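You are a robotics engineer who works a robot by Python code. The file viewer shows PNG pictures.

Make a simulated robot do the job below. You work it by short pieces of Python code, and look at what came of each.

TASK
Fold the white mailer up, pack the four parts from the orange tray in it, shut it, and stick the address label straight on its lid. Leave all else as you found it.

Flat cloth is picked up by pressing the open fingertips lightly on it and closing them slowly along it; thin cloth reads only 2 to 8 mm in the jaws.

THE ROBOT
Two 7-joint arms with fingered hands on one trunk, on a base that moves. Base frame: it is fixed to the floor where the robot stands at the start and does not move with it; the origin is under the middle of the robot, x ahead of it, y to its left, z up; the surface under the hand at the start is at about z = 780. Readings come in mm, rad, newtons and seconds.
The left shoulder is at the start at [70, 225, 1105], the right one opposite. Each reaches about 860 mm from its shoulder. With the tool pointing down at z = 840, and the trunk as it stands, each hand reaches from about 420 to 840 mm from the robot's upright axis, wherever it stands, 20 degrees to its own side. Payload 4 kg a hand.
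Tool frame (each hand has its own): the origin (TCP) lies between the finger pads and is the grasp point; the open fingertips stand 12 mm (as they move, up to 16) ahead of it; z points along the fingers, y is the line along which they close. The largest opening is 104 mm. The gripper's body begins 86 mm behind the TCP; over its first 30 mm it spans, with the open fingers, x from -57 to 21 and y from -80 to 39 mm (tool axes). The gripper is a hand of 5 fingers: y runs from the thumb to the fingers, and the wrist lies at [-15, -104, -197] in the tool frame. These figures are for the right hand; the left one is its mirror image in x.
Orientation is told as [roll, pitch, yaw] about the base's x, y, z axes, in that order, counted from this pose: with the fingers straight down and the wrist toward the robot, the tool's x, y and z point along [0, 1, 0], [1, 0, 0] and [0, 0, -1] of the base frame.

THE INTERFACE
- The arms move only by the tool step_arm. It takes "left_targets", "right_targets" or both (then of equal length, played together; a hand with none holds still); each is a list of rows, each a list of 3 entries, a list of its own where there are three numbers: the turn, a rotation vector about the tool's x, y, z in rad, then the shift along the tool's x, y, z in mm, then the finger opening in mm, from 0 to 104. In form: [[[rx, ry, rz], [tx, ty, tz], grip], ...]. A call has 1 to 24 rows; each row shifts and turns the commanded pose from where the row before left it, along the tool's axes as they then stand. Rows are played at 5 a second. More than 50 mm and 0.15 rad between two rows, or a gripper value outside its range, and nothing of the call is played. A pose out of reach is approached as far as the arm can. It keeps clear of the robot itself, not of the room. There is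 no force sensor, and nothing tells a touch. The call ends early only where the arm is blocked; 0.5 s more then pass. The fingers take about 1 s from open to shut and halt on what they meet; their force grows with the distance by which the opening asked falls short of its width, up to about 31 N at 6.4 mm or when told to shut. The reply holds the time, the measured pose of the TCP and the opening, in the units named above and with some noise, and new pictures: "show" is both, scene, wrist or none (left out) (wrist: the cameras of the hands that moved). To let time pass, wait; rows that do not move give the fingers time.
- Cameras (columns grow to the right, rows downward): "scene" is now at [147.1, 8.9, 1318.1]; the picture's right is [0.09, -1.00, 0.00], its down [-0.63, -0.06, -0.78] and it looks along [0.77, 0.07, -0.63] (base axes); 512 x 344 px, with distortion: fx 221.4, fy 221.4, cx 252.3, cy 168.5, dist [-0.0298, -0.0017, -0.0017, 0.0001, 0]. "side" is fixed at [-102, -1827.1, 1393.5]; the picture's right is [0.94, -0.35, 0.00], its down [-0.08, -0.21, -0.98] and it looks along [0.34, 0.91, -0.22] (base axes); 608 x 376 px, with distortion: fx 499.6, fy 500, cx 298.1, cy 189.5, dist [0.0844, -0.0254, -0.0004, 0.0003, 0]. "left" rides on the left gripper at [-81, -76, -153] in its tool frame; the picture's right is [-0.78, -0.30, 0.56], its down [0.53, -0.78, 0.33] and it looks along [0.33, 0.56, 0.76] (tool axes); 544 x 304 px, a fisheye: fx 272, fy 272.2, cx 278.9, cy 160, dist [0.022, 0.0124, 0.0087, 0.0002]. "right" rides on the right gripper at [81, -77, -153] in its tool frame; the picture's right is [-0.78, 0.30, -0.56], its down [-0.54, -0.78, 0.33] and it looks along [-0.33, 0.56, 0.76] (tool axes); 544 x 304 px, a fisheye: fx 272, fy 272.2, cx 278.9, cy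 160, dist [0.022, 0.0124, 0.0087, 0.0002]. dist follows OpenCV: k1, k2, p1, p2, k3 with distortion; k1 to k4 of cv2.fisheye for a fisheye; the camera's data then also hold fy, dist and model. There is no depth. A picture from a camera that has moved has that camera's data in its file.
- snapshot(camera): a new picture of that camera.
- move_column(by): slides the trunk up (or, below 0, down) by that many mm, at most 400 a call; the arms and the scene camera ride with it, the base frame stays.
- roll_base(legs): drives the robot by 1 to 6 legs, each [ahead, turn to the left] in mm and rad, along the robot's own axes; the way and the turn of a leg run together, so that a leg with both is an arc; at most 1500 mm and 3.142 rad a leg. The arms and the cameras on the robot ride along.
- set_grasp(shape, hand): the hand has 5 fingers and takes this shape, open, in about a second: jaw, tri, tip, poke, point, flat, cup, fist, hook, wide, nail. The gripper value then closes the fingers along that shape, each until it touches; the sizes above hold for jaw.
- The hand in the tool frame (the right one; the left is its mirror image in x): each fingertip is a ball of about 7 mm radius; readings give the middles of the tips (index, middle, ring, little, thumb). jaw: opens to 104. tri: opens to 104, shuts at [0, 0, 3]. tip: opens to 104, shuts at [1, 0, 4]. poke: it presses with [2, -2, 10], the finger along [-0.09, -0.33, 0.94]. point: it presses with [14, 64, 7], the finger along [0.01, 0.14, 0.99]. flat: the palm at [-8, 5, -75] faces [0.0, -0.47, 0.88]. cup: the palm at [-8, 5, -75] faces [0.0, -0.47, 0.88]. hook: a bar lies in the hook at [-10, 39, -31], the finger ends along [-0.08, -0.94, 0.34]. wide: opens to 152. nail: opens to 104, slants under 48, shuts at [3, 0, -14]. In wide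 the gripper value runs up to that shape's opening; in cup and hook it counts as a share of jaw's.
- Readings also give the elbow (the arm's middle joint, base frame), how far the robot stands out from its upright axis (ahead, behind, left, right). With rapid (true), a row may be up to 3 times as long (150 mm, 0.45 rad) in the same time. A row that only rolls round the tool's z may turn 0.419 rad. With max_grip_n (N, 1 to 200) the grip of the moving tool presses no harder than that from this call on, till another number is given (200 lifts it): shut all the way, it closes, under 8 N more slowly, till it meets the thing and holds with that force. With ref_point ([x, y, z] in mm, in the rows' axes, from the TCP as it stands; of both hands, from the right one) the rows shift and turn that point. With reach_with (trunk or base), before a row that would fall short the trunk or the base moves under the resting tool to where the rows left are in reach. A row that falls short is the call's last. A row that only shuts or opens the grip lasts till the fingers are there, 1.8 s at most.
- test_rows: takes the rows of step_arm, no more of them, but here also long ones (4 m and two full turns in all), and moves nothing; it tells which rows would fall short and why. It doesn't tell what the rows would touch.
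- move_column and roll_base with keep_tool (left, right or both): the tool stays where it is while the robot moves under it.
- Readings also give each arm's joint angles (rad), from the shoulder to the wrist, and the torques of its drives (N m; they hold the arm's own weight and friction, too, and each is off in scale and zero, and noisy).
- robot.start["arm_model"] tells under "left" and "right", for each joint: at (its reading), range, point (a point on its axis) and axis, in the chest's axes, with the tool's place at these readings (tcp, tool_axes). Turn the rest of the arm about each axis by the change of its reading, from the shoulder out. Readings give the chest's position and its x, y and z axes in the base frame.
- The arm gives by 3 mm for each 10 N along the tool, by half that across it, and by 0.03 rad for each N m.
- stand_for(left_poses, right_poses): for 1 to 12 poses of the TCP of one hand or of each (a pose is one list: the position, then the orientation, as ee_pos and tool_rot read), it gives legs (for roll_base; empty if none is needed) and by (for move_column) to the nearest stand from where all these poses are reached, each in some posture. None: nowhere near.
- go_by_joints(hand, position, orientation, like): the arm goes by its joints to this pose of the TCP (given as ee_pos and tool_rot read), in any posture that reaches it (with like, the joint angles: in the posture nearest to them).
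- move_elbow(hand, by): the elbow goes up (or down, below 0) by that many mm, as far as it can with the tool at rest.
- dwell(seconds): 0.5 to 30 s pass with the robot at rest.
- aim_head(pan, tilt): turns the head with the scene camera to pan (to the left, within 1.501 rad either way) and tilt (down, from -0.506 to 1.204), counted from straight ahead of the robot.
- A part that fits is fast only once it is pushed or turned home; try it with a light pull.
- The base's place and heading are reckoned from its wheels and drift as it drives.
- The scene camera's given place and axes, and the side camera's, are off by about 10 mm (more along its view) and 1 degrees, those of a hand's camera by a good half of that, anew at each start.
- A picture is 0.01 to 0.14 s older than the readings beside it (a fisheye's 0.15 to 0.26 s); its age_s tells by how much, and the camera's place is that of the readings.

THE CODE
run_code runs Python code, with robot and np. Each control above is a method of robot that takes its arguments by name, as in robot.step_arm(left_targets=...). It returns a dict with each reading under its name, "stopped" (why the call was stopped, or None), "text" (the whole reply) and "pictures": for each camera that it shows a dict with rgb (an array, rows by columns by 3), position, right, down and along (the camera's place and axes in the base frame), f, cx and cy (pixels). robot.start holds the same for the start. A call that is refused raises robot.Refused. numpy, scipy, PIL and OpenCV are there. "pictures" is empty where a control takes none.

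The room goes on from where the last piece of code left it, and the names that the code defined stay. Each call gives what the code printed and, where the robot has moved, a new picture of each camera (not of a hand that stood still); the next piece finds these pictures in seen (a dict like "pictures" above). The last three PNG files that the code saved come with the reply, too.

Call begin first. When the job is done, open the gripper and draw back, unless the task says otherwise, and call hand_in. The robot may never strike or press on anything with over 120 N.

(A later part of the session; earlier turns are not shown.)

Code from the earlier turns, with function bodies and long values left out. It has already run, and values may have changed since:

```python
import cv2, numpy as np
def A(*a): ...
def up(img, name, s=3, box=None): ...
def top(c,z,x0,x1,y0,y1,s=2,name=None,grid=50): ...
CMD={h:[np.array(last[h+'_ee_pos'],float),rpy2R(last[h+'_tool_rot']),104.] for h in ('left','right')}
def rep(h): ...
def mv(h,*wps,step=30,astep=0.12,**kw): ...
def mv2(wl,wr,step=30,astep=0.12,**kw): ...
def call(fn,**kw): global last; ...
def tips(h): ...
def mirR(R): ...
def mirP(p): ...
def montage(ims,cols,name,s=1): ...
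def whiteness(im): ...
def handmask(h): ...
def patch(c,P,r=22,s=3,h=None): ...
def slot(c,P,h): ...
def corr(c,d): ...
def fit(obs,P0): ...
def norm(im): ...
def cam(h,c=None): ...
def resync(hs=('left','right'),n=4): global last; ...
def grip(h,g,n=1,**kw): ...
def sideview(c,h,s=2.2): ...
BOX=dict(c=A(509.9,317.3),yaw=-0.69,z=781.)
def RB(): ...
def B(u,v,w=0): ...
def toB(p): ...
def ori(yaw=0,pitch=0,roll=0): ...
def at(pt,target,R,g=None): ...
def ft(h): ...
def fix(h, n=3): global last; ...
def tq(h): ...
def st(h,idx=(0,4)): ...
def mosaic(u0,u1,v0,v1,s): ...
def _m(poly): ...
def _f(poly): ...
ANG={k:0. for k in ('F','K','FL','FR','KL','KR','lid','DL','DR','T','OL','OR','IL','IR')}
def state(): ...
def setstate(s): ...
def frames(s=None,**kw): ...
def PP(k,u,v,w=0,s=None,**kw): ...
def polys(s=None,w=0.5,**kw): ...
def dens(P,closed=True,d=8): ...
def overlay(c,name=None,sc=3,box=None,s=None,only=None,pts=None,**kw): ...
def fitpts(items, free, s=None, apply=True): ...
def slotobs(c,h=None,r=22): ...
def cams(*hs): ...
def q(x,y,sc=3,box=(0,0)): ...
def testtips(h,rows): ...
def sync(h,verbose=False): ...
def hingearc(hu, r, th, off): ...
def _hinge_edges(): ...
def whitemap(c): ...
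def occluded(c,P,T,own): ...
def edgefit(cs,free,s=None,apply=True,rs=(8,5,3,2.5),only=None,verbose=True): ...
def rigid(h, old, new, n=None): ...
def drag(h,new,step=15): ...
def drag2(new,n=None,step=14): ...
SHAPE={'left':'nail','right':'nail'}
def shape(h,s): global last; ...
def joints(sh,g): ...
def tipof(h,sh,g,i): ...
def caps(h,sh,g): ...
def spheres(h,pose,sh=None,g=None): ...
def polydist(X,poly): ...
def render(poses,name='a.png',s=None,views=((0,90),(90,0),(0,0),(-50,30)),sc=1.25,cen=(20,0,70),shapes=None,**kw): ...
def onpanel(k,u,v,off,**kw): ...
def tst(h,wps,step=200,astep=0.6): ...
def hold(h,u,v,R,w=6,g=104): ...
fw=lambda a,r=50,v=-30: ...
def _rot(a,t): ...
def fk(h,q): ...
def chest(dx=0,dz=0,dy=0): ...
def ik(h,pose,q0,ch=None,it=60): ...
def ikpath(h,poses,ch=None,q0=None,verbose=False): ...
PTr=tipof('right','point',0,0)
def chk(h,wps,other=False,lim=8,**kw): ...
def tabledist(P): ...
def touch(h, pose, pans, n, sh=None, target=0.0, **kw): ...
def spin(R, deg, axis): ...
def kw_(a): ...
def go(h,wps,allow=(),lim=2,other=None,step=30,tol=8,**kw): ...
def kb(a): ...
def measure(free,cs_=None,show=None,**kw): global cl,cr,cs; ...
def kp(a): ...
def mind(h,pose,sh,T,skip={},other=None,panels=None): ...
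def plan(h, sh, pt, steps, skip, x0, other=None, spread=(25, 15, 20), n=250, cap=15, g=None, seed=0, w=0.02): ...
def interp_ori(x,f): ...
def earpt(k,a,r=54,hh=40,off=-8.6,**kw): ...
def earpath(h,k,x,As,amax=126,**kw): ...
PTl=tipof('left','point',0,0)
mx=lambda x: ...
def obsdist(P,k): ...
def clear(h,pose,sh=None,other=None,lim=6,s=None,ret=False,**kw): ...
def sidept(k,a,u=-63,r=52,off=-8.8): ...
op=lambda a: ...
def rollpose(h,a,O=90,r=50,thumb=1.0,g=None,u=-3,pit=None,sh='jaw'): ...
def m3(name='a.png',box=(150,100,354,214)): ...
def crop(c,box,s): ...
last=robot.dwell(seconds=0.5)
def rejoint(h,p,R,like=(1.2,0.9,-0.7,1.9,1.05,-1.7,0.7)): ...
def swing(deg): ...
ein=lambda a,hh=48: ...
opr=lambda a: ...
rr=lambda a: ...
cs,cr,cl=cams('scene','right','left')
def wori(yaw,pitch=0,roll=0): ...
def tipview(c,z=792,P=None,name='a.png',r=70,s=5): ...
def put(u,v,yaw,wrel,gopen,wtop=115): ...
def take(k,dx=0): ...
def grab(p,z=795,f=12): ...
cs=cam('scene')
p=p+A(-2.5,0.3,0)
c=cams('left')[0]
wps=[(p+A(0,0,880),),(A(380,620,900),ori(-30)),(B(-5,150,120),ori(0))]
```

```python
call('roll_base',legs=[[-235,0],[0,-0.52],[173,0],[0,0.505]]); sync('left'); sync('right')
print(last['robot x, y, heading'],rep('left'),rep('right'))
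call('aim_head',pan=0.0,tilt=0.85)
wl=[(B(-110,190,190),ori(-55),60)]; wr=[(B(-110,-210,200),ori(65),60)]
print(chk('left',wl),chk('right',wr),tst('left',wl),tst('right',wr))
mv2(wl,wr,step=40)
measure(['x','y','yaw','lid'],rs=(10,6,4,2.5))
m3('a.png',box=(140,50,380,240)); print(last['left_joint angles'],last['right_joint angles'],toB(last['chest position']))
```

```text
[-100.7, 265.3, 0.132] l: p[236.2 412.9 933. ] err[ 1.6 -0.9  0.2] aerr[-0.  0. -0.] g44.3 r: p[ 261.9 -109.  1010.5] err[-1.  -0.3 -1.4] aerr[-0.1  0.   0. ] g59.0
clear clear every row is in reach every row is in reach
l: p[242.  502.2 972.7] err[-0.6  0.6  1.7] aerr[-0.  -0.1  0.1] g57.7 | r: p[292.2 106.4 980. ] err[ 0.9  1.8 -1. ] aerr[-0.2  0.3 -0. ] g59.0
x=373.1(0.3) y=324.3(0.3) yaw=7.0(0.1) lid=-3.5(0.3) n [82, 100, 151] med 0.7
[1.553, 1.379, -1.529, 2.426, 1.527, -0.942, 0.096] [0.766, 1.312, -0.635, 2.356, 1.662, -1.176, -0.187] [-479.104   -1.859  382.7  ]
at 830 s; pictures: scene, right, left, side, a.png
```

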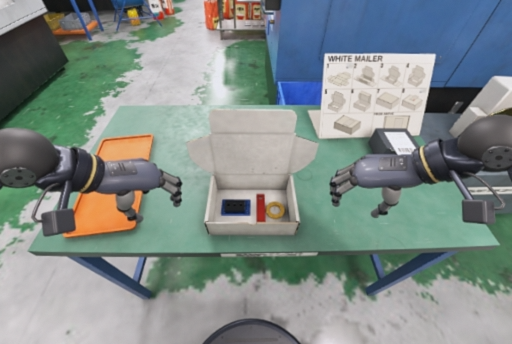

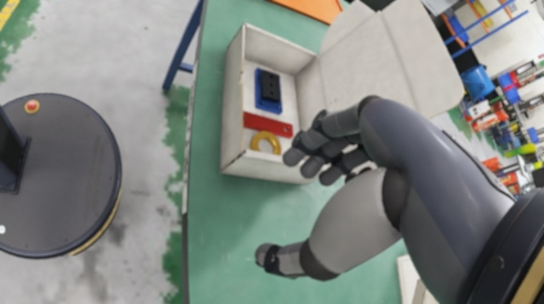

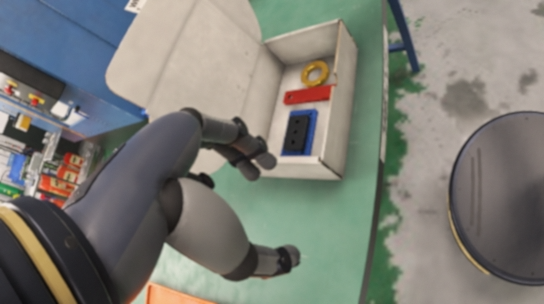

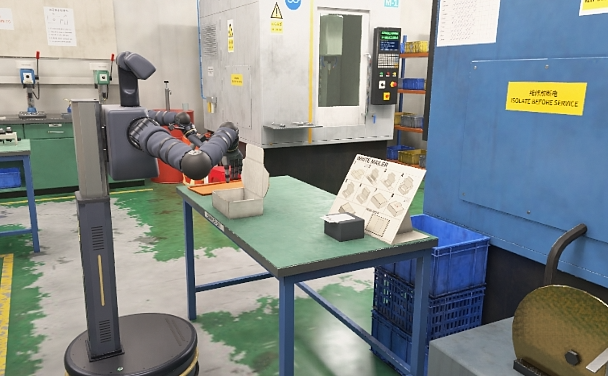

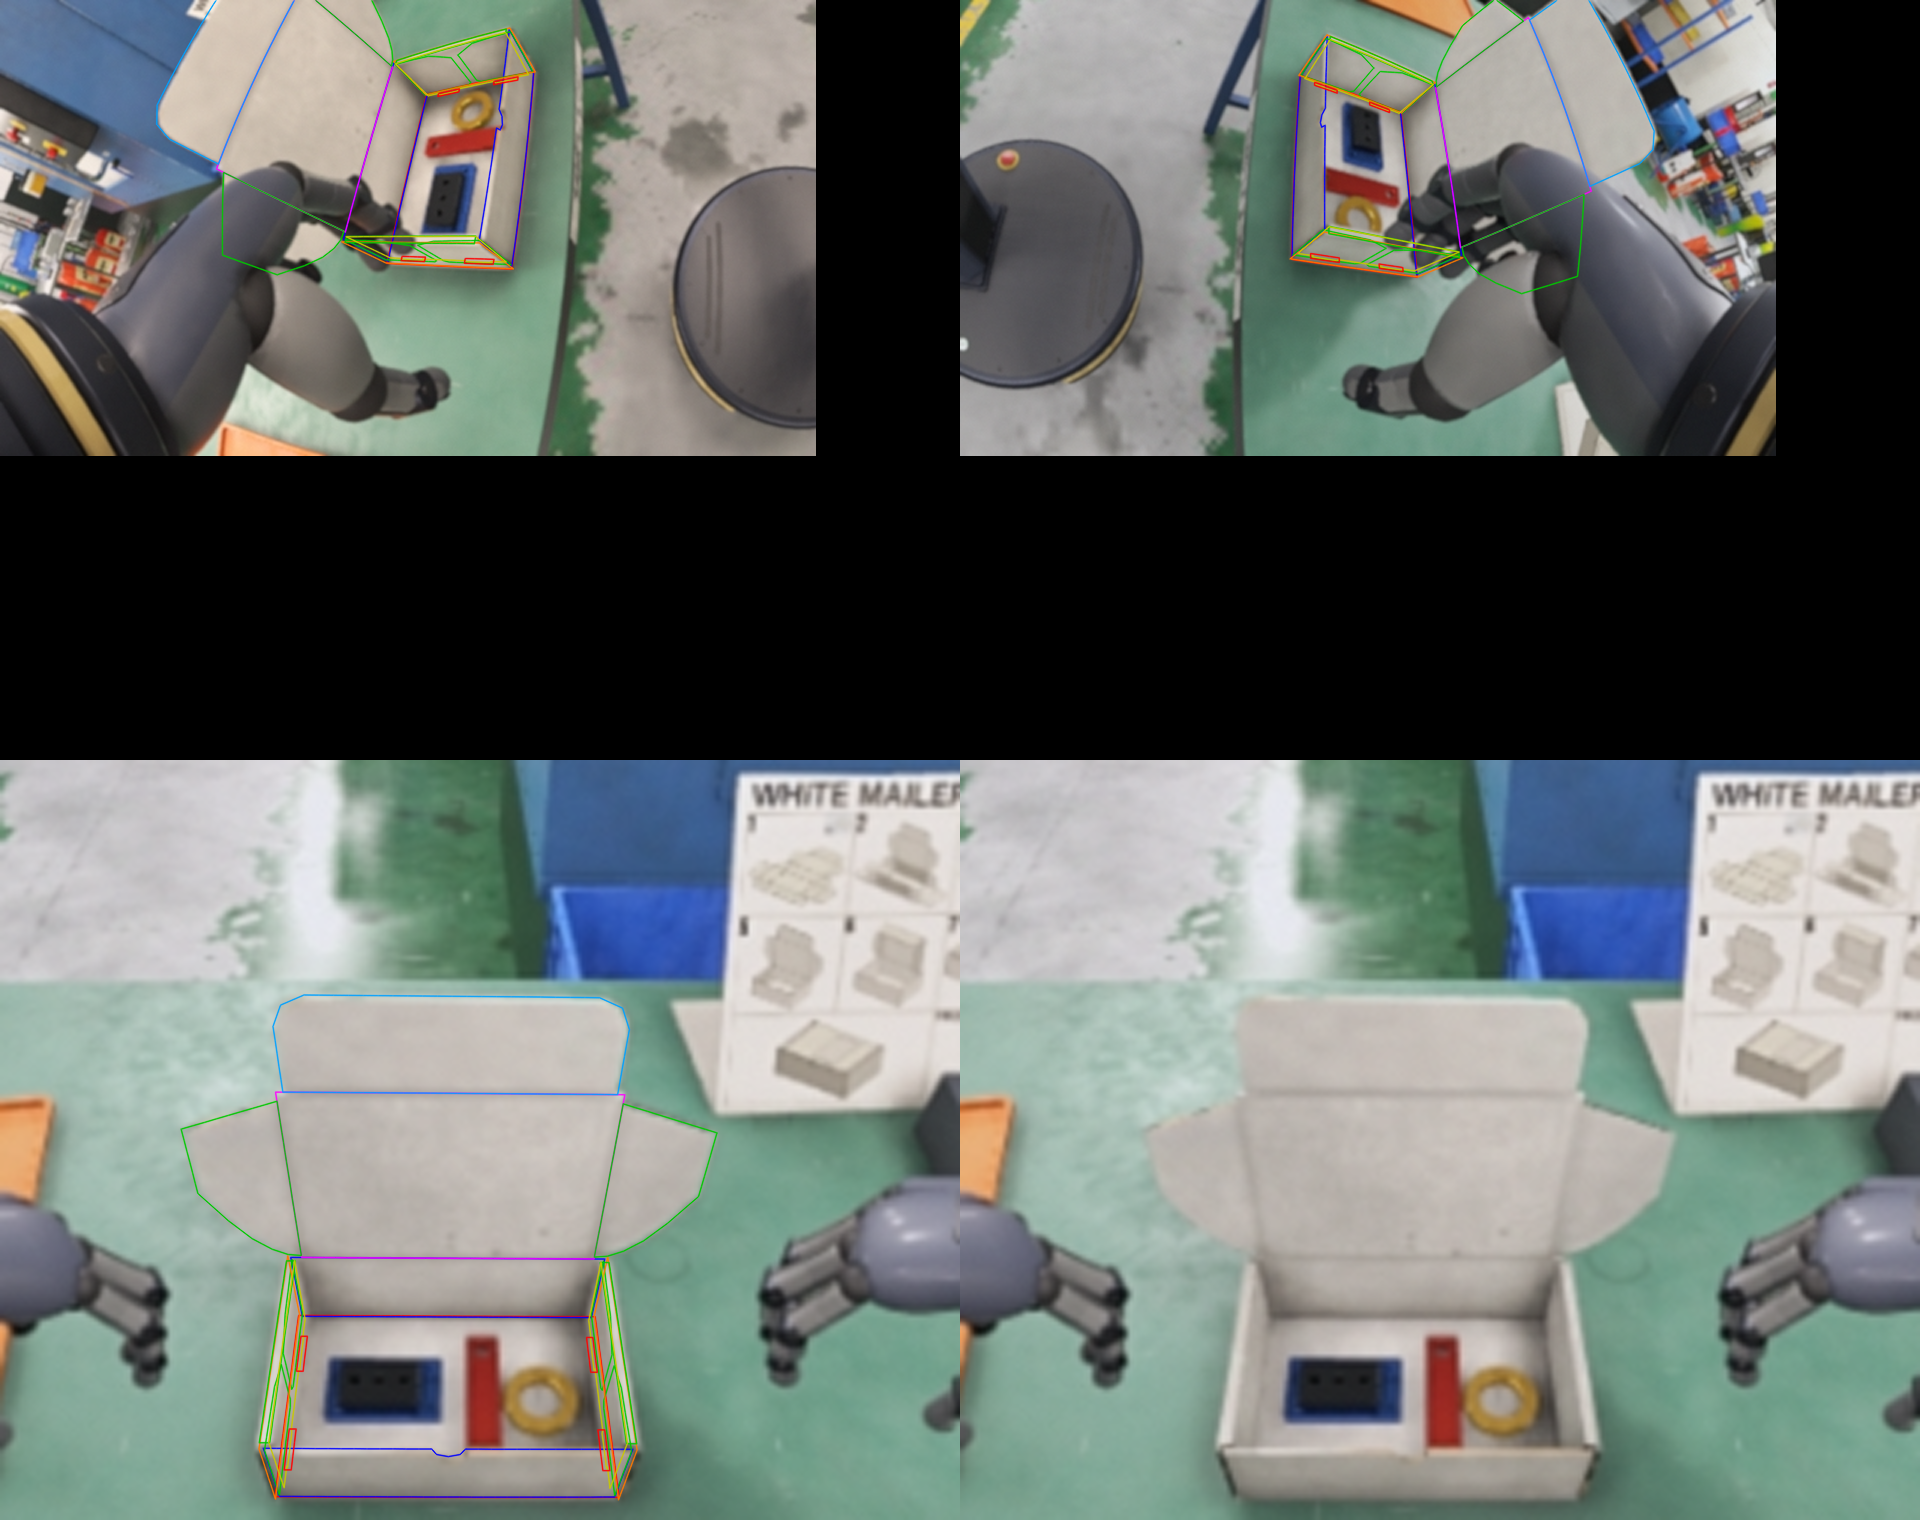

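```python
ANG.update(F=89.5,K=90)
HL=(B(3,40,5),ori(-5),66)
print('hold',clear('left',HL,other=False,lim=10))
def dpt(side,a,d=None,h=62,off=-8.5,lid=None):
    sg=1 if side=='L' else -1; d=np.interp(a,[0,60,120],[50,49,43]) if d is None else d
    kw={'D'+side:a}; 
    if lid is not None: kw['lid']=lid
    return PP('D'+side,150.5+h,sg*(107.5+d),off,**kw),kw
steps=[dpt('R',a) for a in (-12,0,20,40,60,80,100,115,128)]
SH0=SHAPE['right']; SHAPE['right']='point'
xR=plan('right','point',PTr,steps,{'DR':['i3']},(85,-40,0,70,-40,0),other=HL,g=0,n=300)
SHAPE['right']=SH0
print([np.round(toB(s[0])) for s in steps])
```

```text
hold base:m3/-8.0/out K:m1/6.5/in table:m3/-6.2
[ 63.  20.  42.  71. -41.   5.] [(4.0, 'DR/t3'), (4.0, 'DR/i2'), (5.0, 'DR/i2'), (5.0, 'DR/i2'), (6.0, 'DR/i2'), (7.0, 'DR/i2'), (8.0, 'DR/i2'), (9.0, 'DR/i2'), (9.0, 'DR/i2')]
ik 0/0.22 0/0.33 0/0.43 0/0.52 0/0.61 0/0.68 0/0.73 0/0.75 0/0.75
[array([  99., -155.,  136.]), array([  89., -158.,  136.]), array([  71., -157.,  137.]), array([  55., -151.,  138.]), array([  42., -139.,  139.]), array([  36., -124.,  140.]), array([  35., -108.,  140.]), array([ 37., -97., 140.]), array([ 41., -88., 139.])]
at 830 s; pictures: none, as the robot has not moved
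```

```python
def evalx(h,sh,pt,steps,x,skip,other,g=0):
    x=np.array(x,float); o=spheres('left' if h=='right' else 'right',other) if other else None; ps=[at(pt,p,interp_ori(x,f),g) for (p,_),f in zip(steps,np.linspace(0,1,len(steps)))]
    print(x,[(round(float(a)),b and '/'.join(b)) for a,b in [mind(h,q_,sh,frames(None,**k),skip,o) for q_,(_,k) in zip(ps,steps)]]); print('   ik',ikpath(h,ps)); return ps
for x in [(90,-35,0,70,-40,0),(90,-35,15,70,-40,0),(95,-30,20,70,-40,5),(100,-35,10,70,-40,5),(85,-20,25,70,-40,5),(95,-45,20,70,-45,5)]:
    ps=evalx('right','point',PTr,steps,x,{'DR':['i3']},HL)
```

```text
[ 90. -35.   0.  70. -40.   0.] [(-5, 'DR/i2'), (-2, 'DR/i2'), (1, 'DR/i2'), (4, 'DR/i2'), (7, 'DR/i2'), (9, 'DR/i2'), (10, 'DR/i2'), (10, 'DR/i2'), (10, 'DR/i2')]
   ik 0/0.39 0/0.42 0/0.48 0/0.54 0/0.60 0/0.67 0/0.73 0/0.78 0/0.77
[ 90. -35.  15.  70. -40.   0.] [(-1, 'DR/i2'), (1, 'DR/i2'), (3, 'DR/i2'), (6, 'DR/i2'), (8, 'DR/i2'), (9, 'DR/i2'), (10, 'DR/i2'), (10, 'DR/i2'), (10, 'DR/i2')]
   ik 0/0.08 0/0.21 0/0.33 0/0.43 0/0.52 0/0.60 0/0.68 0/0.76 0/0.77
[ 95. -30.  20.  70. -40.   5.] [(1, 'DR/i2'), (3, 'DR/i2'), (5, 'DR/i2'), (7, 'DR/i2'), (9, 'DR/i2'), (10, 'DR/i2'), (10, 'DR/i2'), (10, 'DR/i2'), (9, 'DR/i2')]
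   ik 24/0.00 0/0.01 0/0.20 0/0.33 0/0.43 0/0.53 0/0.61 0/0.69 0/0.77
[100. -35.  10.  70. -40.   5.] [(0, 'DR/i2'), (1, 'DR/i2'), (4, 'DR/i2'), (7, 'DR/i2'), (8, 'DR/i2'), (10, 'DR/i2'), (10, 'DR/i2'), (10, 'DR/i2'), (9, 'DR/i2')]
   ik 19/0.00 0/0.07 0/0.23 0/0.34 0/0.44 0/0.53 0/0.62 0/0.69 0/0.77
[ 85. -20.  25.  70. -40.   5.] [(1, 'DR/i2'), (2, 'DR/i2'), (4, 'DR/i2'), (6, 'DR/i2'), (8, 'DR/i2'), (9, 'DR/i2'), (10, 'DR/i2'), (10, 'DR/i2'), (9, 'DR/i2')]
   ik 0/0.12 0/0.23 0/0.33 0/0.42 0/0.50 0/0.58 0/0.65 0/0.71 0/0.77
[ 95. -45.  20.  70. -45.   5.] [(1, 'DR/i2'), (3, 'DR/i2'), (6, 'DR/i2'), (8, 'DR/i2'), (10, 'DR/i2'), (11, 'DR/i2'), (11, 'DR/i2'), (10, 'DR/i2'), (10, 'DR/i2')]
   ik 47/0.00 22/0.00 0/0.08 0/0.24 0/0.36 0/0.47 0/0.56 0/0.65 0/0.74
at 830 s; pictures: none, as the robot has not moved
```

```python
go('left',[(B(-20,90,125),ori(-15),66),(B(3,40,110),ori(-5),66),(B(3,40,30),)],step=30)
mv('left',(B(3,40,14),),step=8); print(st('left',(0,1,4)))
mv('left',(B(3,40,6),),step=5,tol=12); print(st('left',(0,1,4)),last['left_joint angles'])
grip('right',0); shape('right','point')
xR=A(85,-20,25,70,-40,5)
def dpose(side,a,x,**k):
    return at(PTr if side=='R' else PTl,dpt(side,a,**k)[0],interp_ori(x,np.clip((a+10)/130,0,1)),0)
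p0=dpose('R',-14,xR)
wps=[(p0[0]+RB()@A(-40,-90,30),p0[1]),(p0[0]+RB()@A(0,-65,0),),p0]
print(chk('right',wps,other=None)); go('right',wps,step=35)
print(st('right',(0,)),toB(dpt('R',-14)[0]),last['right_joint angles'])
measure(['x','y','yaw','lid','DR'])
m3('a.png',box=(140,70,400,260))
```

```text
l: p[372.5 363.9 812.1] err[ 1.2 -0.4  1.1] aerr[ 0.  -0.1 -0.1] g64.3
l: p[371.6 362.6 796. ] err[ 0.3 -1.7  1. ] aerr[ 0.  -0.1 -0.1] g64.3
[ 40.9  26.2  11.2  42.8  42.   11.  -38.2  41.3  12.2] tq[15.27 -0.01  6.88  2.25 -0.75  0.05  0.05] zc1161.7
l: p[372.1 363.1 794.1] err[ 0.8 -1.2  7.1] aerr[-0.2 -0.4 -0. ] g63.8
[ 41.5  26.7   9.6  43.5  44.1  10.  -38.5  42.4  10. ] tq[ 9.63  0.86  2.26  1.03  0.3  -0.09  0.01] zc1162.9 [1.208, 0.499, -1.731, 1.958, 0.48, -1.34, 1.566]
clear
TEST: right hand would fall short: row 8 (row 8: joint 6 at its end (1 is at the shoulder); short by 21.0 mm and 0.0 rad; another posture of the arm reaches the last pose; with reach_with the robot looks for a place from which the rows are in reach)
right fingertips at the last pose, as now bent (base frame): [[493.0, 185.0, 918.0], [540.0, 107.0, 930.0], [555.0, 105.0, 925.0], [568.0, 107.0, 924.0], [502.0, 148.0, 931.0]]
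Traceback (most recent call last):
  File "code116", line 10, in <module>
    print(chk('right',wps,other=None)); go('right',wps,step=35)
                                        ~~^^^^^^^^^^^^^^^^^^^^^
  File "code54", line 24, in go
    return mv(h,*wps,step=step,tol=tol,**kw)
RuntimeError: out of reach (chunk 0)
at 840 s; pictures: scene, right, left, side
```

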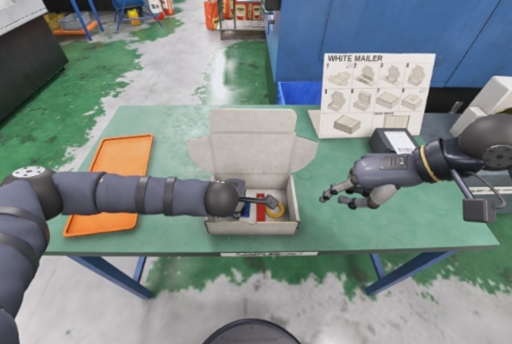

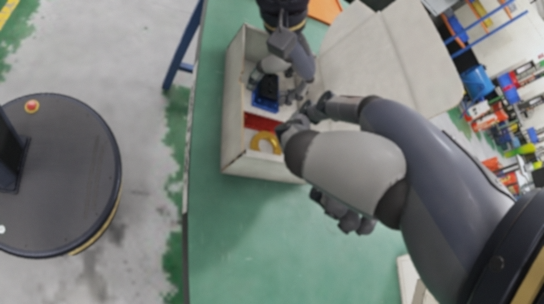

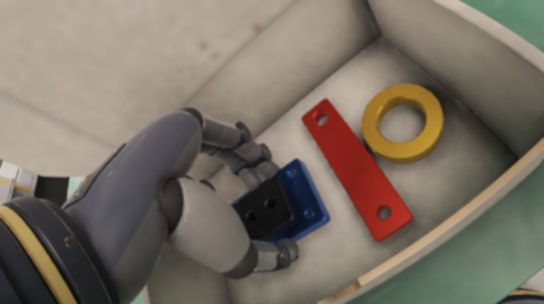

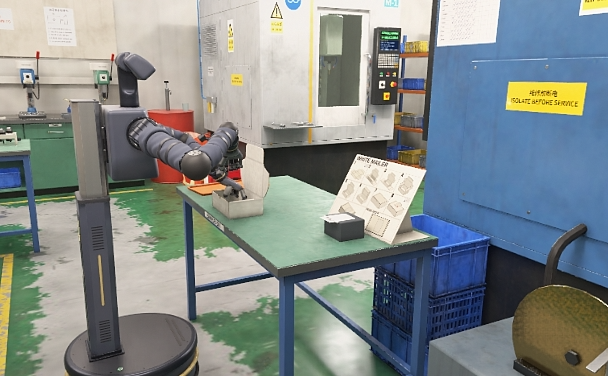

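```python
for x in [(75,-5,28,70,-40,5),(80,-15,18,70,-40,5),(70,5,35,70,-40,5),(82,-25,10,70,-40,5)]:
    x=A(*x); p0=dpose('R',-12,x)
    wps=[(p0[0]+RB()@A(-40,-90,30),p0[1]),(p0[0]+RB()@A(0,-65,0),),p0]+[dpose('R',a,x) for a in (20,50,80,110,128)]
    print(x,tst('right',wps)); 
    print([(round(float(a)),b and '/'.join(b)) for a,b in [mind('right',dpose('R',a,x),'point',frames(None,DR=max(a,0)),{'DR':['i3']},spheres('left',CMD['left'])) for a in (-12,0,10,20,40,60,90,125)]])
```

```text
[ 75.  -5.  28.  70. -40.   5.] every row is in reach
[(13, 'DR/i2'), (2, 'DR/i2'), (3, 'DR/i2'), (4, 'DR/i2'), (5, 'DR/i2'), (7, 'DR/i2'), (9, 'DR/i2'), (10, 'DR/i2')]
[ 80. -15.  18.  70. -40.   5.] every row is in reach
[(11, 'DR/i2'), (0, 'DR/i2'), (1, 'DR/i2'), (3, 'DR/i2'), (5, 'DR/i2'), (7, 'DR/i2'), (9, 'DR/i2'), (10, 'DR/i2')]
[ 70.   5.  35.  70. -40.   5.] every row is in reach
[(14, 'DR/i2'), (3, 'DR/i2'), (4, 'DR/i2'), (4, 'DR/i2'), (5, 'DR/i2'), (7, 'DR/i2'), (9, 'DR/i2'), (10, 'DR/i2')]
[ 82. -25.  10.  70. -40.   5.] every row is in reach
[(9, 'DR/i2'), (-1, 'DR/i2'), (0, 'DR/i2'), (2, 'DR/i2'), (5, 'DR/i2'), (7, 'DR/i2'), (10, 'DR/i2'), (10, 'DR/i2')]
at 840 s; pictures: scene, side
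```

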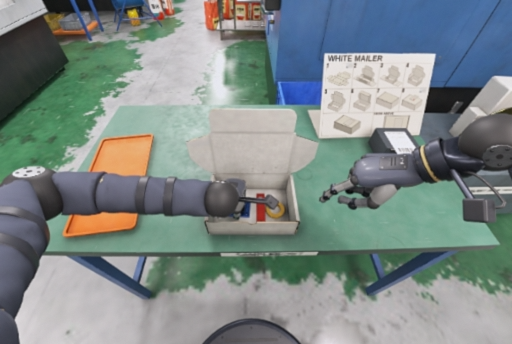

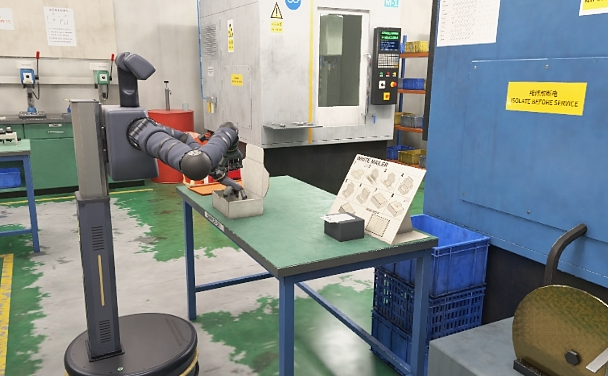

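```python
xR=A(75,-5,28,70,-40,5); p0=dpose('R',-12,xR)
wps=[(p0[0]+RB()@A(-40,-90,30),p0[1]),(p0[0]+RB()@A(0,-65,0),),p0]
go('right',wps,step=35); print(st('right',(0,)),toB(dpt('R',-12)[0]),last['right_joint angles'])
mv('right',*[dpose('R',a,xR) for a in (0,12,24,36,48)],step=10); print(st('right',(0,)))
ANG['DR']=38; ANG['lid']=6
measure(['x','y','yaw','lid','DR'],rs=(14,9,5,3))
m3('a.png',box=(140,70,400,260))
```

```text
r: p[495.6 118.9 902.4] err[ 0.9 -1.5 -1.9] aerr[-0.2 -0.2  0.2] g0.0
[ 100.1 -155.9  133.1] tq[18.35  2.97  5.34  4.54  0.93  0.13 -0.01] zc1163.4 [  98.958 -154.64   135.743] [1.117, 0.546, -0.831, 0.841, 1.824, -1.716, -0.932]
r: p[444.4 125.4 892.3] err[ 0.3 -1.2 -1.4] aerr[ 0.   0.2 -0.5] g96.1
[  51.8 -148.   136.7] tq[14.07  4.47  6.08  5.73  1.51 -0.41 -0.03] zc1164.0
x=371.7(0.3) y=325.8(0.4) yaw=6.9(0.1) lid=13.8(0.2) DR=17.8(0.6) n [7, 64, 120] med 0.52
at 845 s; pictures: scene, right, left, side
```

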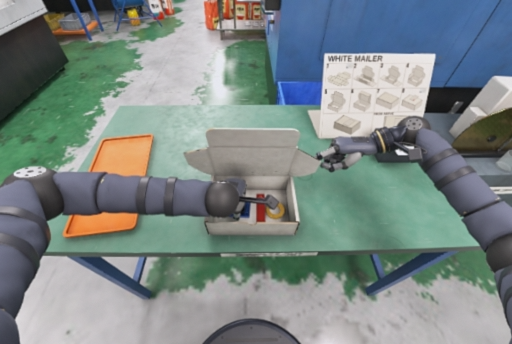

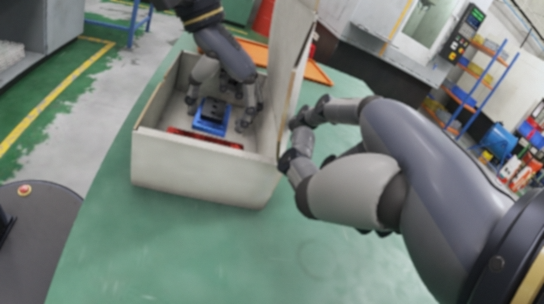

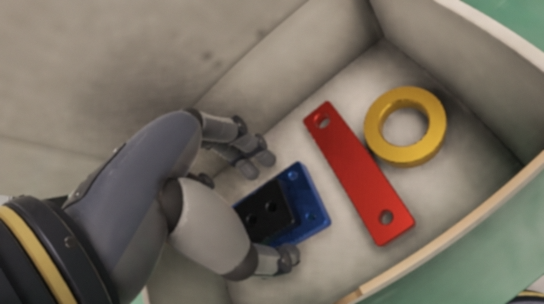

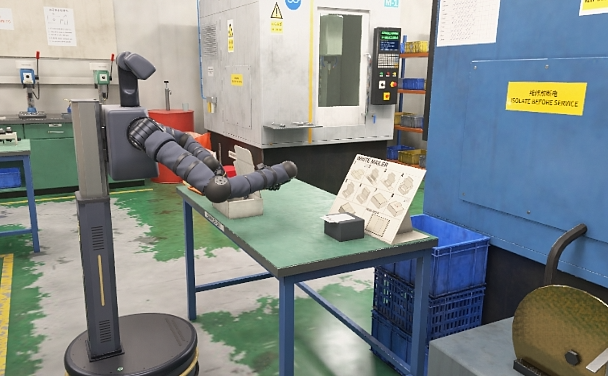

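```python
BOX['c']=A(372.5,325)
lidf=lambda a: float(np.interp(a,[0,18,30,43,60,75,90,105,125],[-3,14,15,15,14,10,4,-3,-10]))
def dp2(side,a,x,d=51,h=62):
    return at(PTr if side=='R' else PTl,dpt(side,a,d=d,h=h,lid=lidf(a))[0],interp_ori(x,np.clip((a+35)/135,0,1)),0)
wps=[dp2('R',a,xR,d=dd) for a,dd in ((24,46),(34,50),(46,51),(58,51),(70,51))]
print([np.round(toB(w[0]+w[1]@PTr)) for w in wps]); print([clear('right',w,DR=a,lid=lidf(a),lim=4) for w,a in zip(wps,(24,34,46,58,70))])
mv('right',*wps,step=10); print(st('right',(0,)))
ANG['DR']=70; ANG['lid']=11
measure(['x','y','yaw','lid','DR'],rs=(14,9,5,3))
m3('a.png',box=(150,90,390,260))
```

```text
[array([  50., -153.,  132.]), array([  40., -154.,  129.]), array([  31., -149.,  127.]), array([  24., -142.,  126.]), array([  20., -133.,  127.])]
['DR:i3/0.5/out', 'DR:i3/0.5/out', 'DR:i3/0.5/out', 'DR:i3/0.5/out', 'DR:i3/0.5/out']
r: p[415.5 141.7 874.8] err[ 3.3 -0.7  2.1] aerr[ 0.3  0.2 -0.7] g96.1
[  26.4 -136.1  128. ] tq[ 9.69  5.83  3.63  6.66  0.85 -0.99 -0.06] zc1164.0
x=371.4(0.3) y=326.6(0.4) yaw=6.5(0.1) lid=19.7(0.1) DR=64.9(0.7) n [6, 77, 123] med 0.48
at 848 s; pictures: scene, right, side, a.png
```

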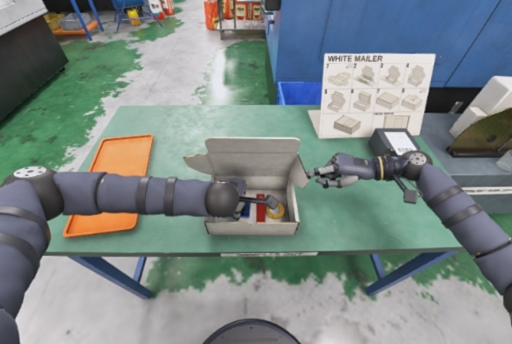

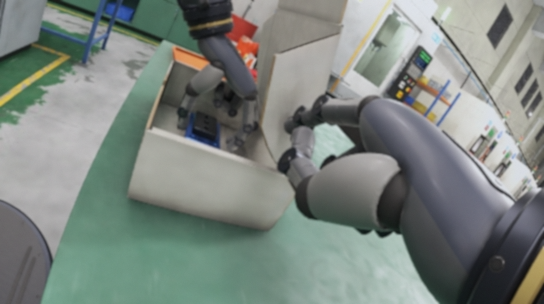

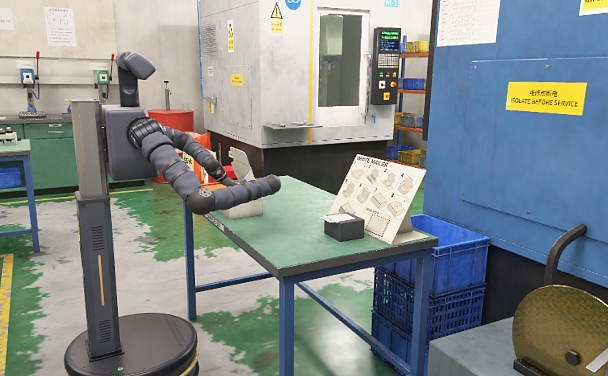

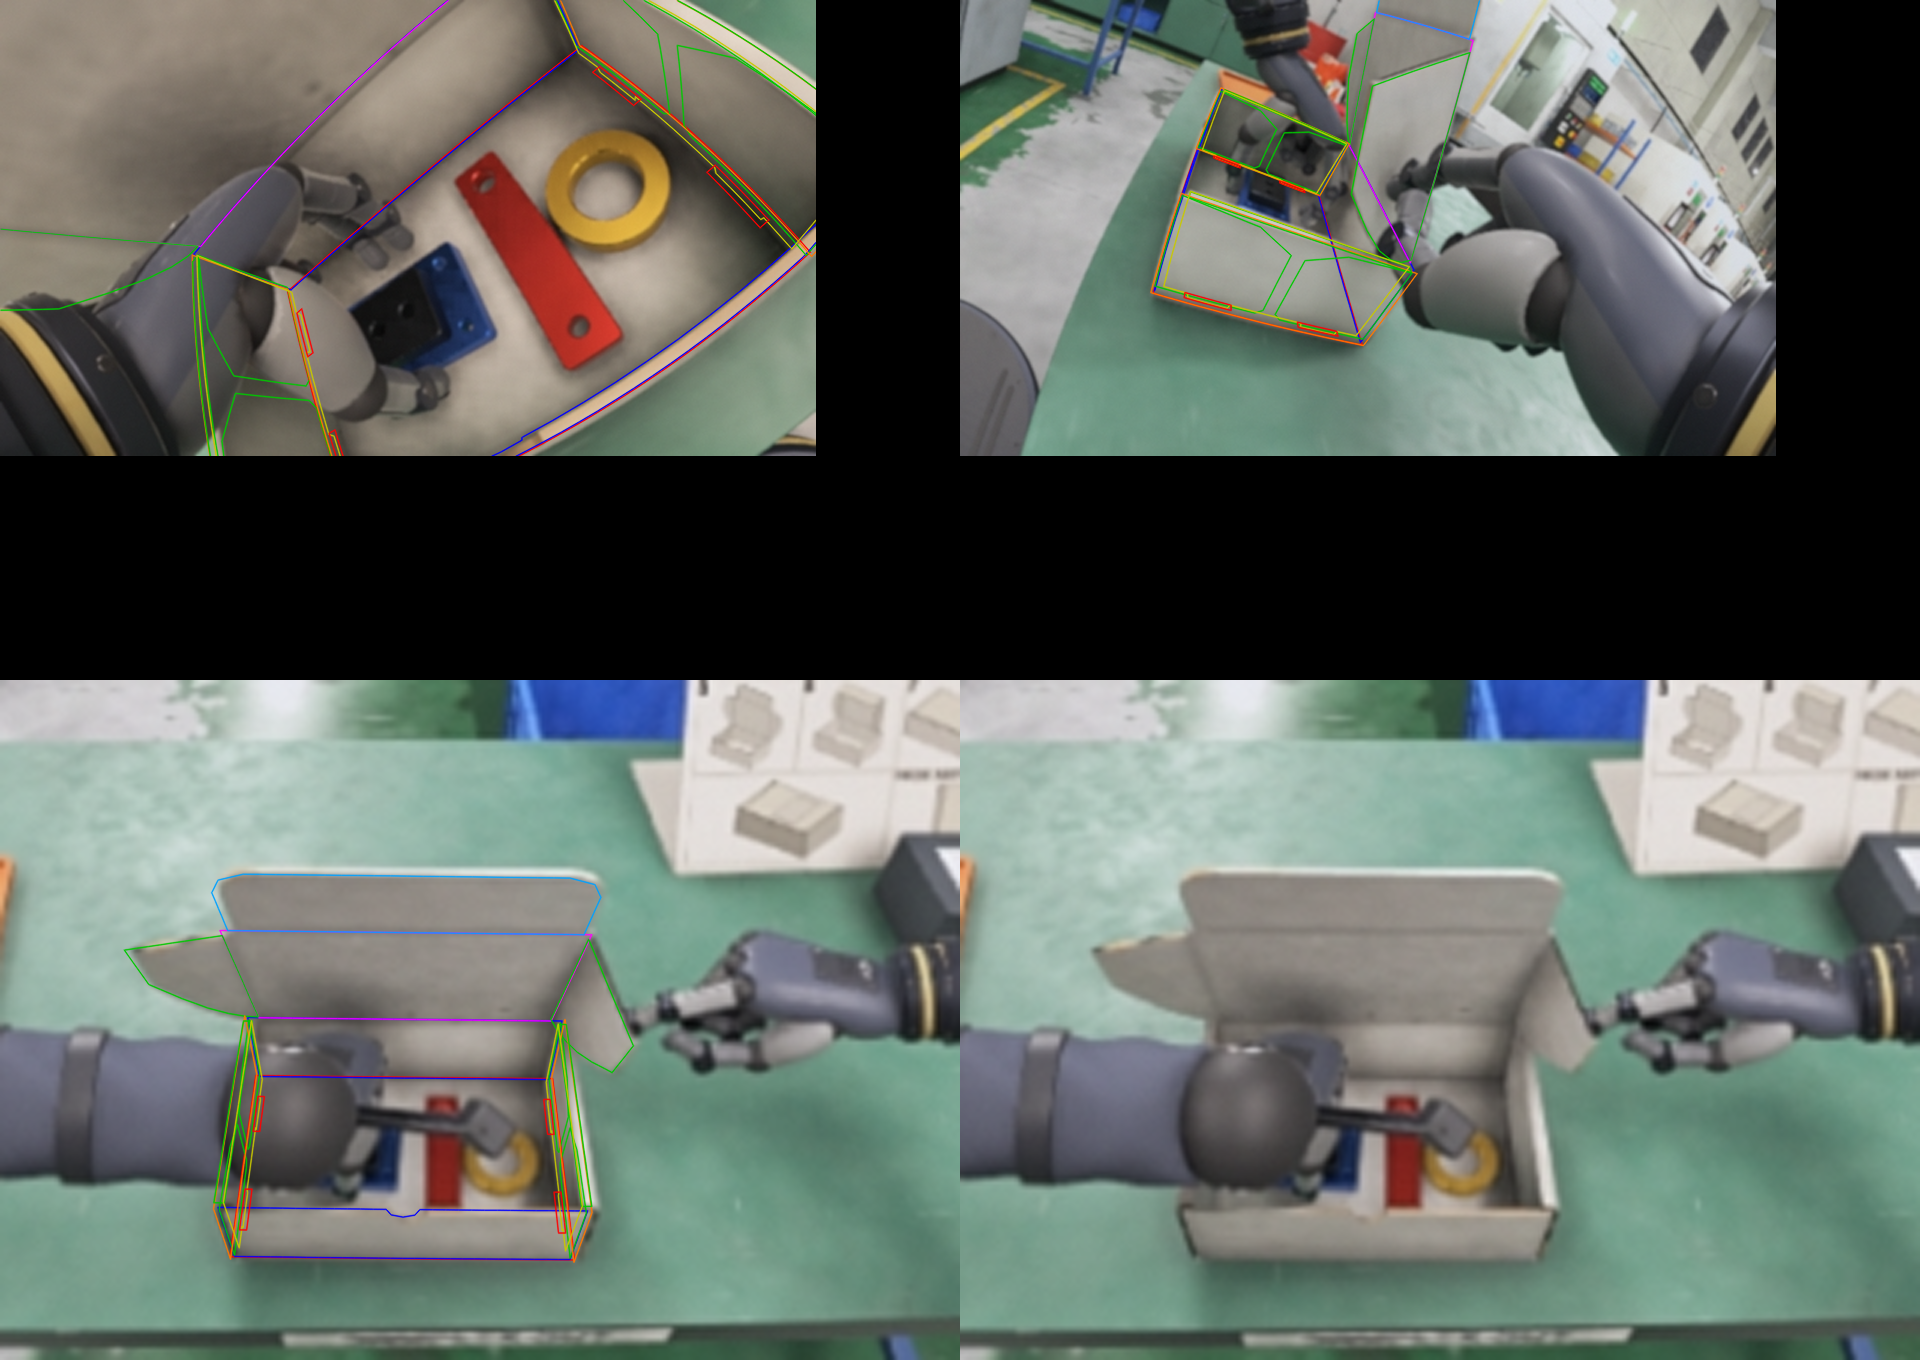

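```python
BOX['c']=A(372,325); BOX['yaw']=6.7
def dp3(side,a,lid,x,d=40,h=66,off=-8.5):
    return at(PTr if side=='R' else PTl,dpt(side,a,d=d,h=h,lid=lid,off=off)[0],interp_ori(x,np.clip((a+35)/135,0,1)),0)
sched=((68,15),(78,11),(88,8),(98,5),(108,2))
wps=[dp3('R',a,l,xR) for a,l in sched]
print([np.round(toB(w[0]+w[1]@PTr)) for w in wps])
for w in wps: mv('right',w,step=10,verbose=False); print(st('right',(0,)))
ANG['DR']=105; ANG['lid']=3
measure(['x','y','yaw','lid','DR'],rs=(14,9,5,3))
m3('a.png',box=(150,90,390,260))
```

```text
[array([  27., -130.,  130.]), array([  27., -124.,  133.]), array([  28., -117.,  135.]), array([  30., -110.,  137.]), array([  34., -103.,  140.])]
[  27.8 -130.5  131. ] tq[10.82  6.77  5.92  5.45  0.79  0.32  0.  ] zc1164.0
[  31.4 -125.4  133. ] tq[11.65  6.09  5.64  5.62  0.93  0.35  0.03] zc1163.1
[  32.3 -119.1  133.7] tq[11.92  6.1   5.84  5.99  1.13  0.26  0.07] zc1163.1
[  31.6 -110.9  137. ] tq[11.69  6.11  5.64  6.03  1.08  0.38  0.13] zc1163.6
[  36.5 -103.5  140.9] tq[11.15  5.67  6.21  6.14  1.22  0.46  0.07] zc1163.5
x=371.8(0.2) y=325.5(0.4) yaw=6.5(0.2) lid=1.6(0.2) DR=107.5(1.5) n [8, 63, 110] med 0.55
at 852 s; pictures: scene, right, side, a.png
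```

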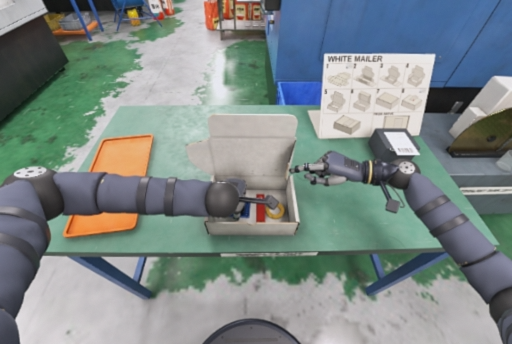

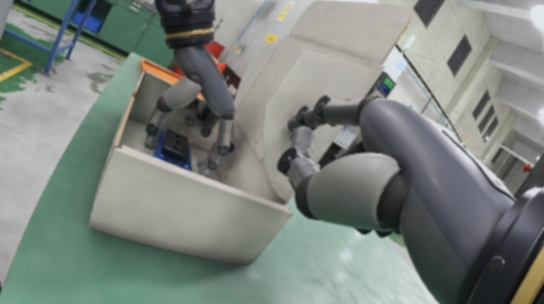

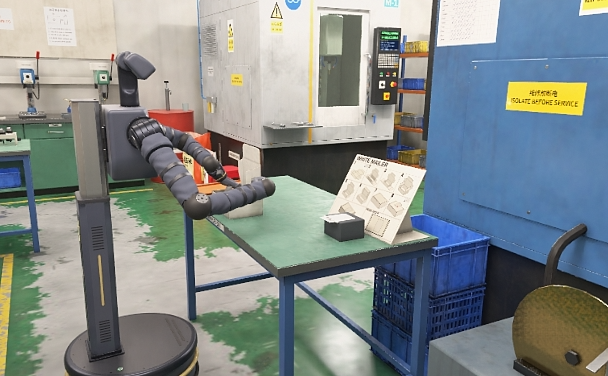

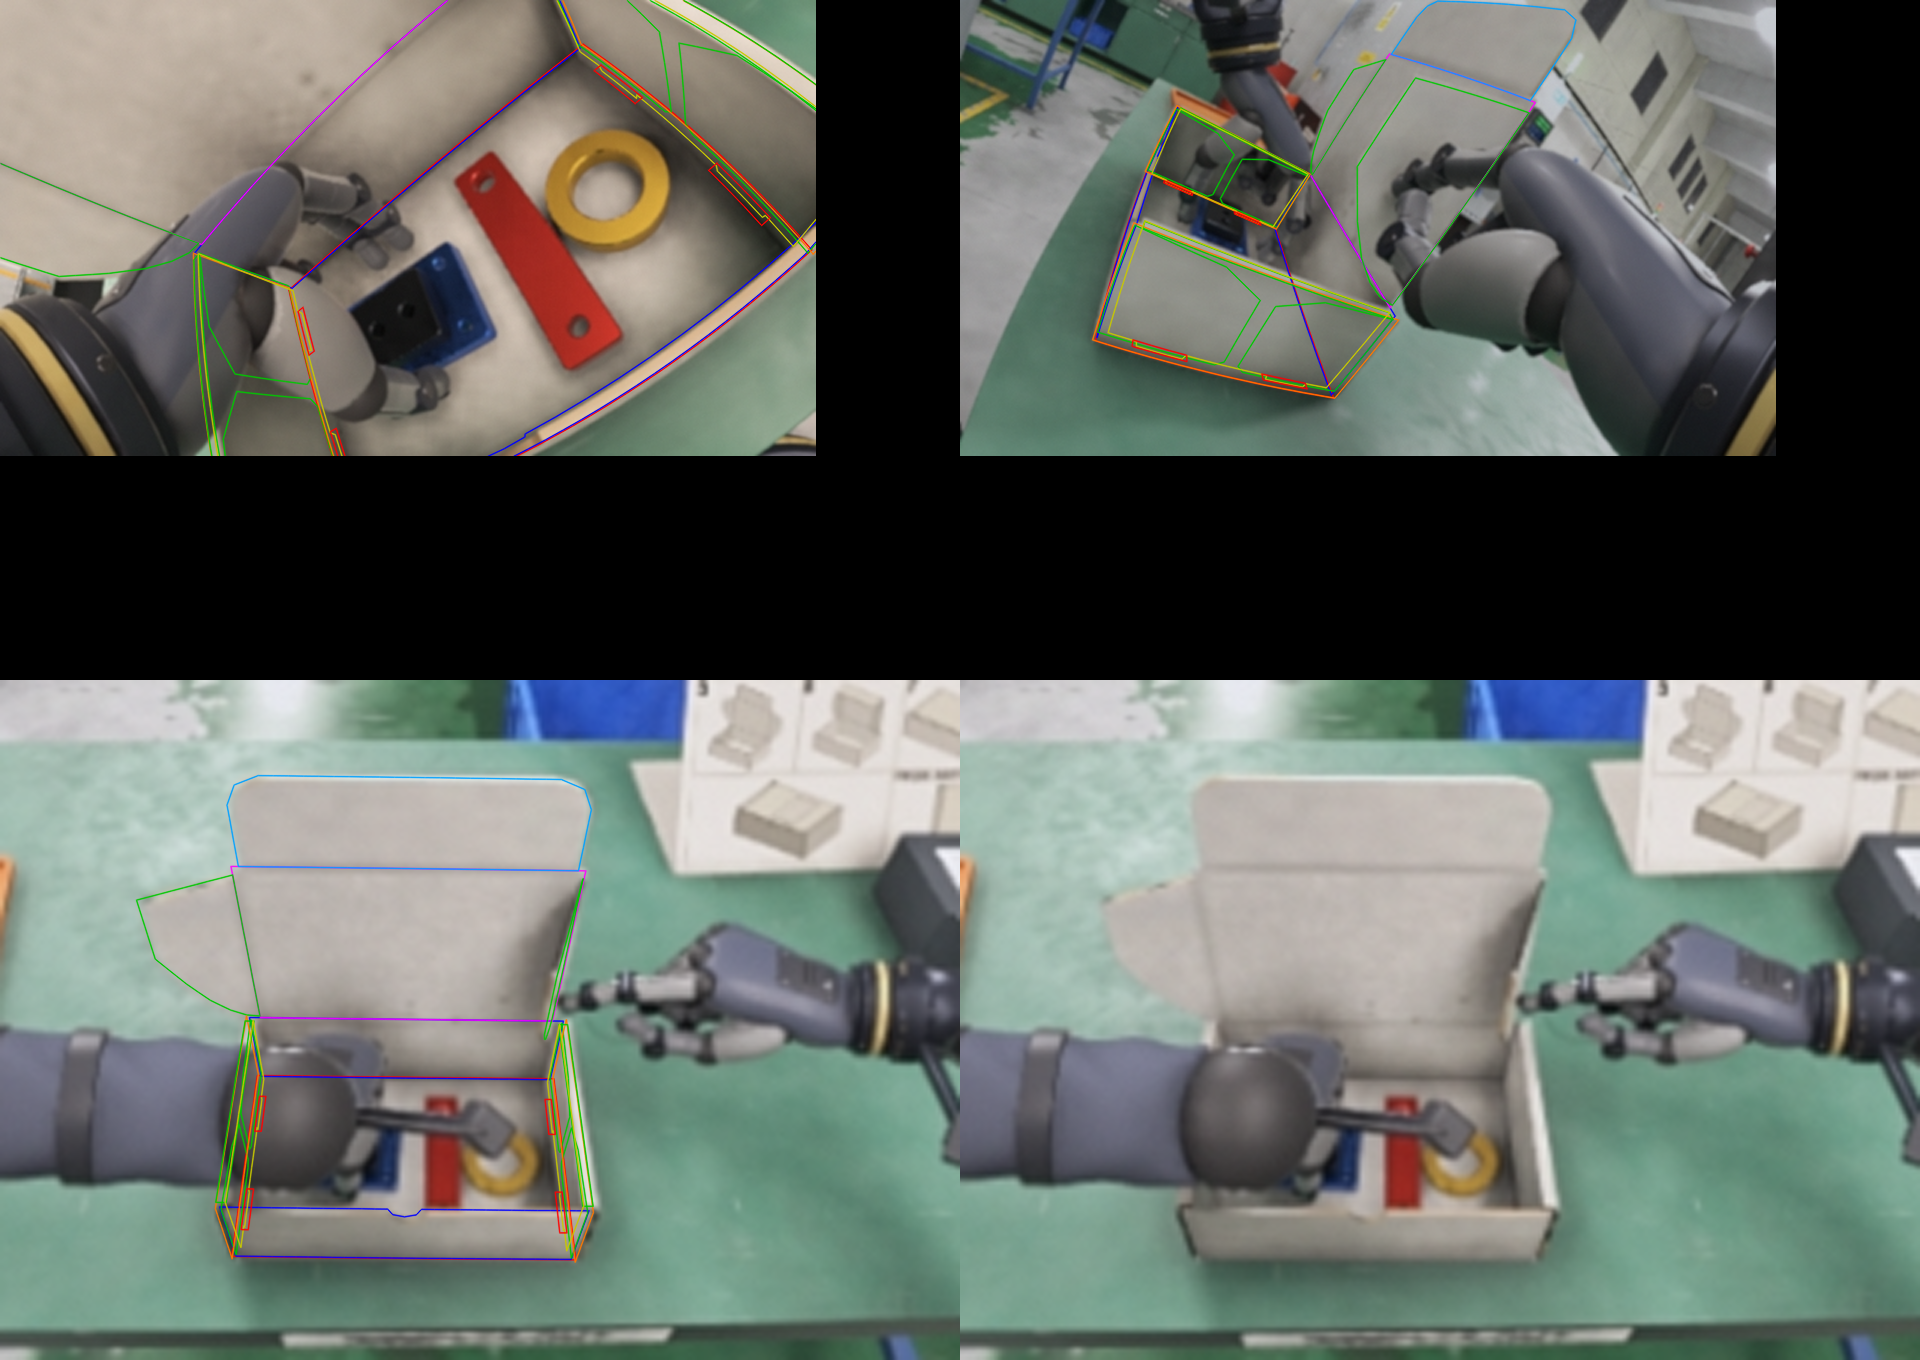

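```python
for a,l in ((117,0),(126,-2)):
    mv('right',dp3('R',a,l,xR),step=6,verbose=False); print(st('right',(0,)))
ANG['DR']=124; ANG['lid']=-2
measure(['x','y','yaw','lid','DR'],rs=(8,5,3)); im1=overlay(cs,None,6,box=(230,100,340,230))
mv('right',*[dp3('R',a,l,xR) for a,l in ((112,0),(98,2),(84,2),(72,2))],step=8,verbose=False)
p=CMD['right'][0]; mv('right',(p+RB()@A(-10,-35,15),),step=20)
ANG['DR']=88; ANG['lid']=0
measure(['x','y','yaw','lid','DR'],rs=(10,6,4,3))
montage([im1,overlay(cs,None,6,box=(230,100,340,230)),cv2.resize(np.ascontiguousarray(cs['rgb'][100:230,230:340]),None,fx=6,fy=6,interpolation=cv2.INTER_CUBIC)],3,'b.png')
overlay(cr,'a.png',3)
```

```text
[ 40.7 -97.9 140.6] tq[11.53  6.16  6.07  6.48  1.01  0.56  0.14] zc1163.5
[ 43.8 -92.3 142.7] tq[12.13  5.03  5.61  6.04  0.98  0.58  0.12] zc1163.5
x=372.5(0.2) y=325.9(0.4) yaw=6.2(0.1) lid=-0.7(0.2) DR=130.5(1.1) n [5, 73, 113] med 0.55
r: p[422.5 113.5 901.4] err[ 0.7 -0.7  1.3] aerr[-0.1 -0.1 -0.2] g95.9
x=372.1(0.3) y=326.1(0.4) yaw=6.8(0.1) lid=1.7(0.2) DR=89.2(0.9) n [8, 84, 109] med 0.52
at 858 s; pictures: scene, right, side, b.png, a.png
```

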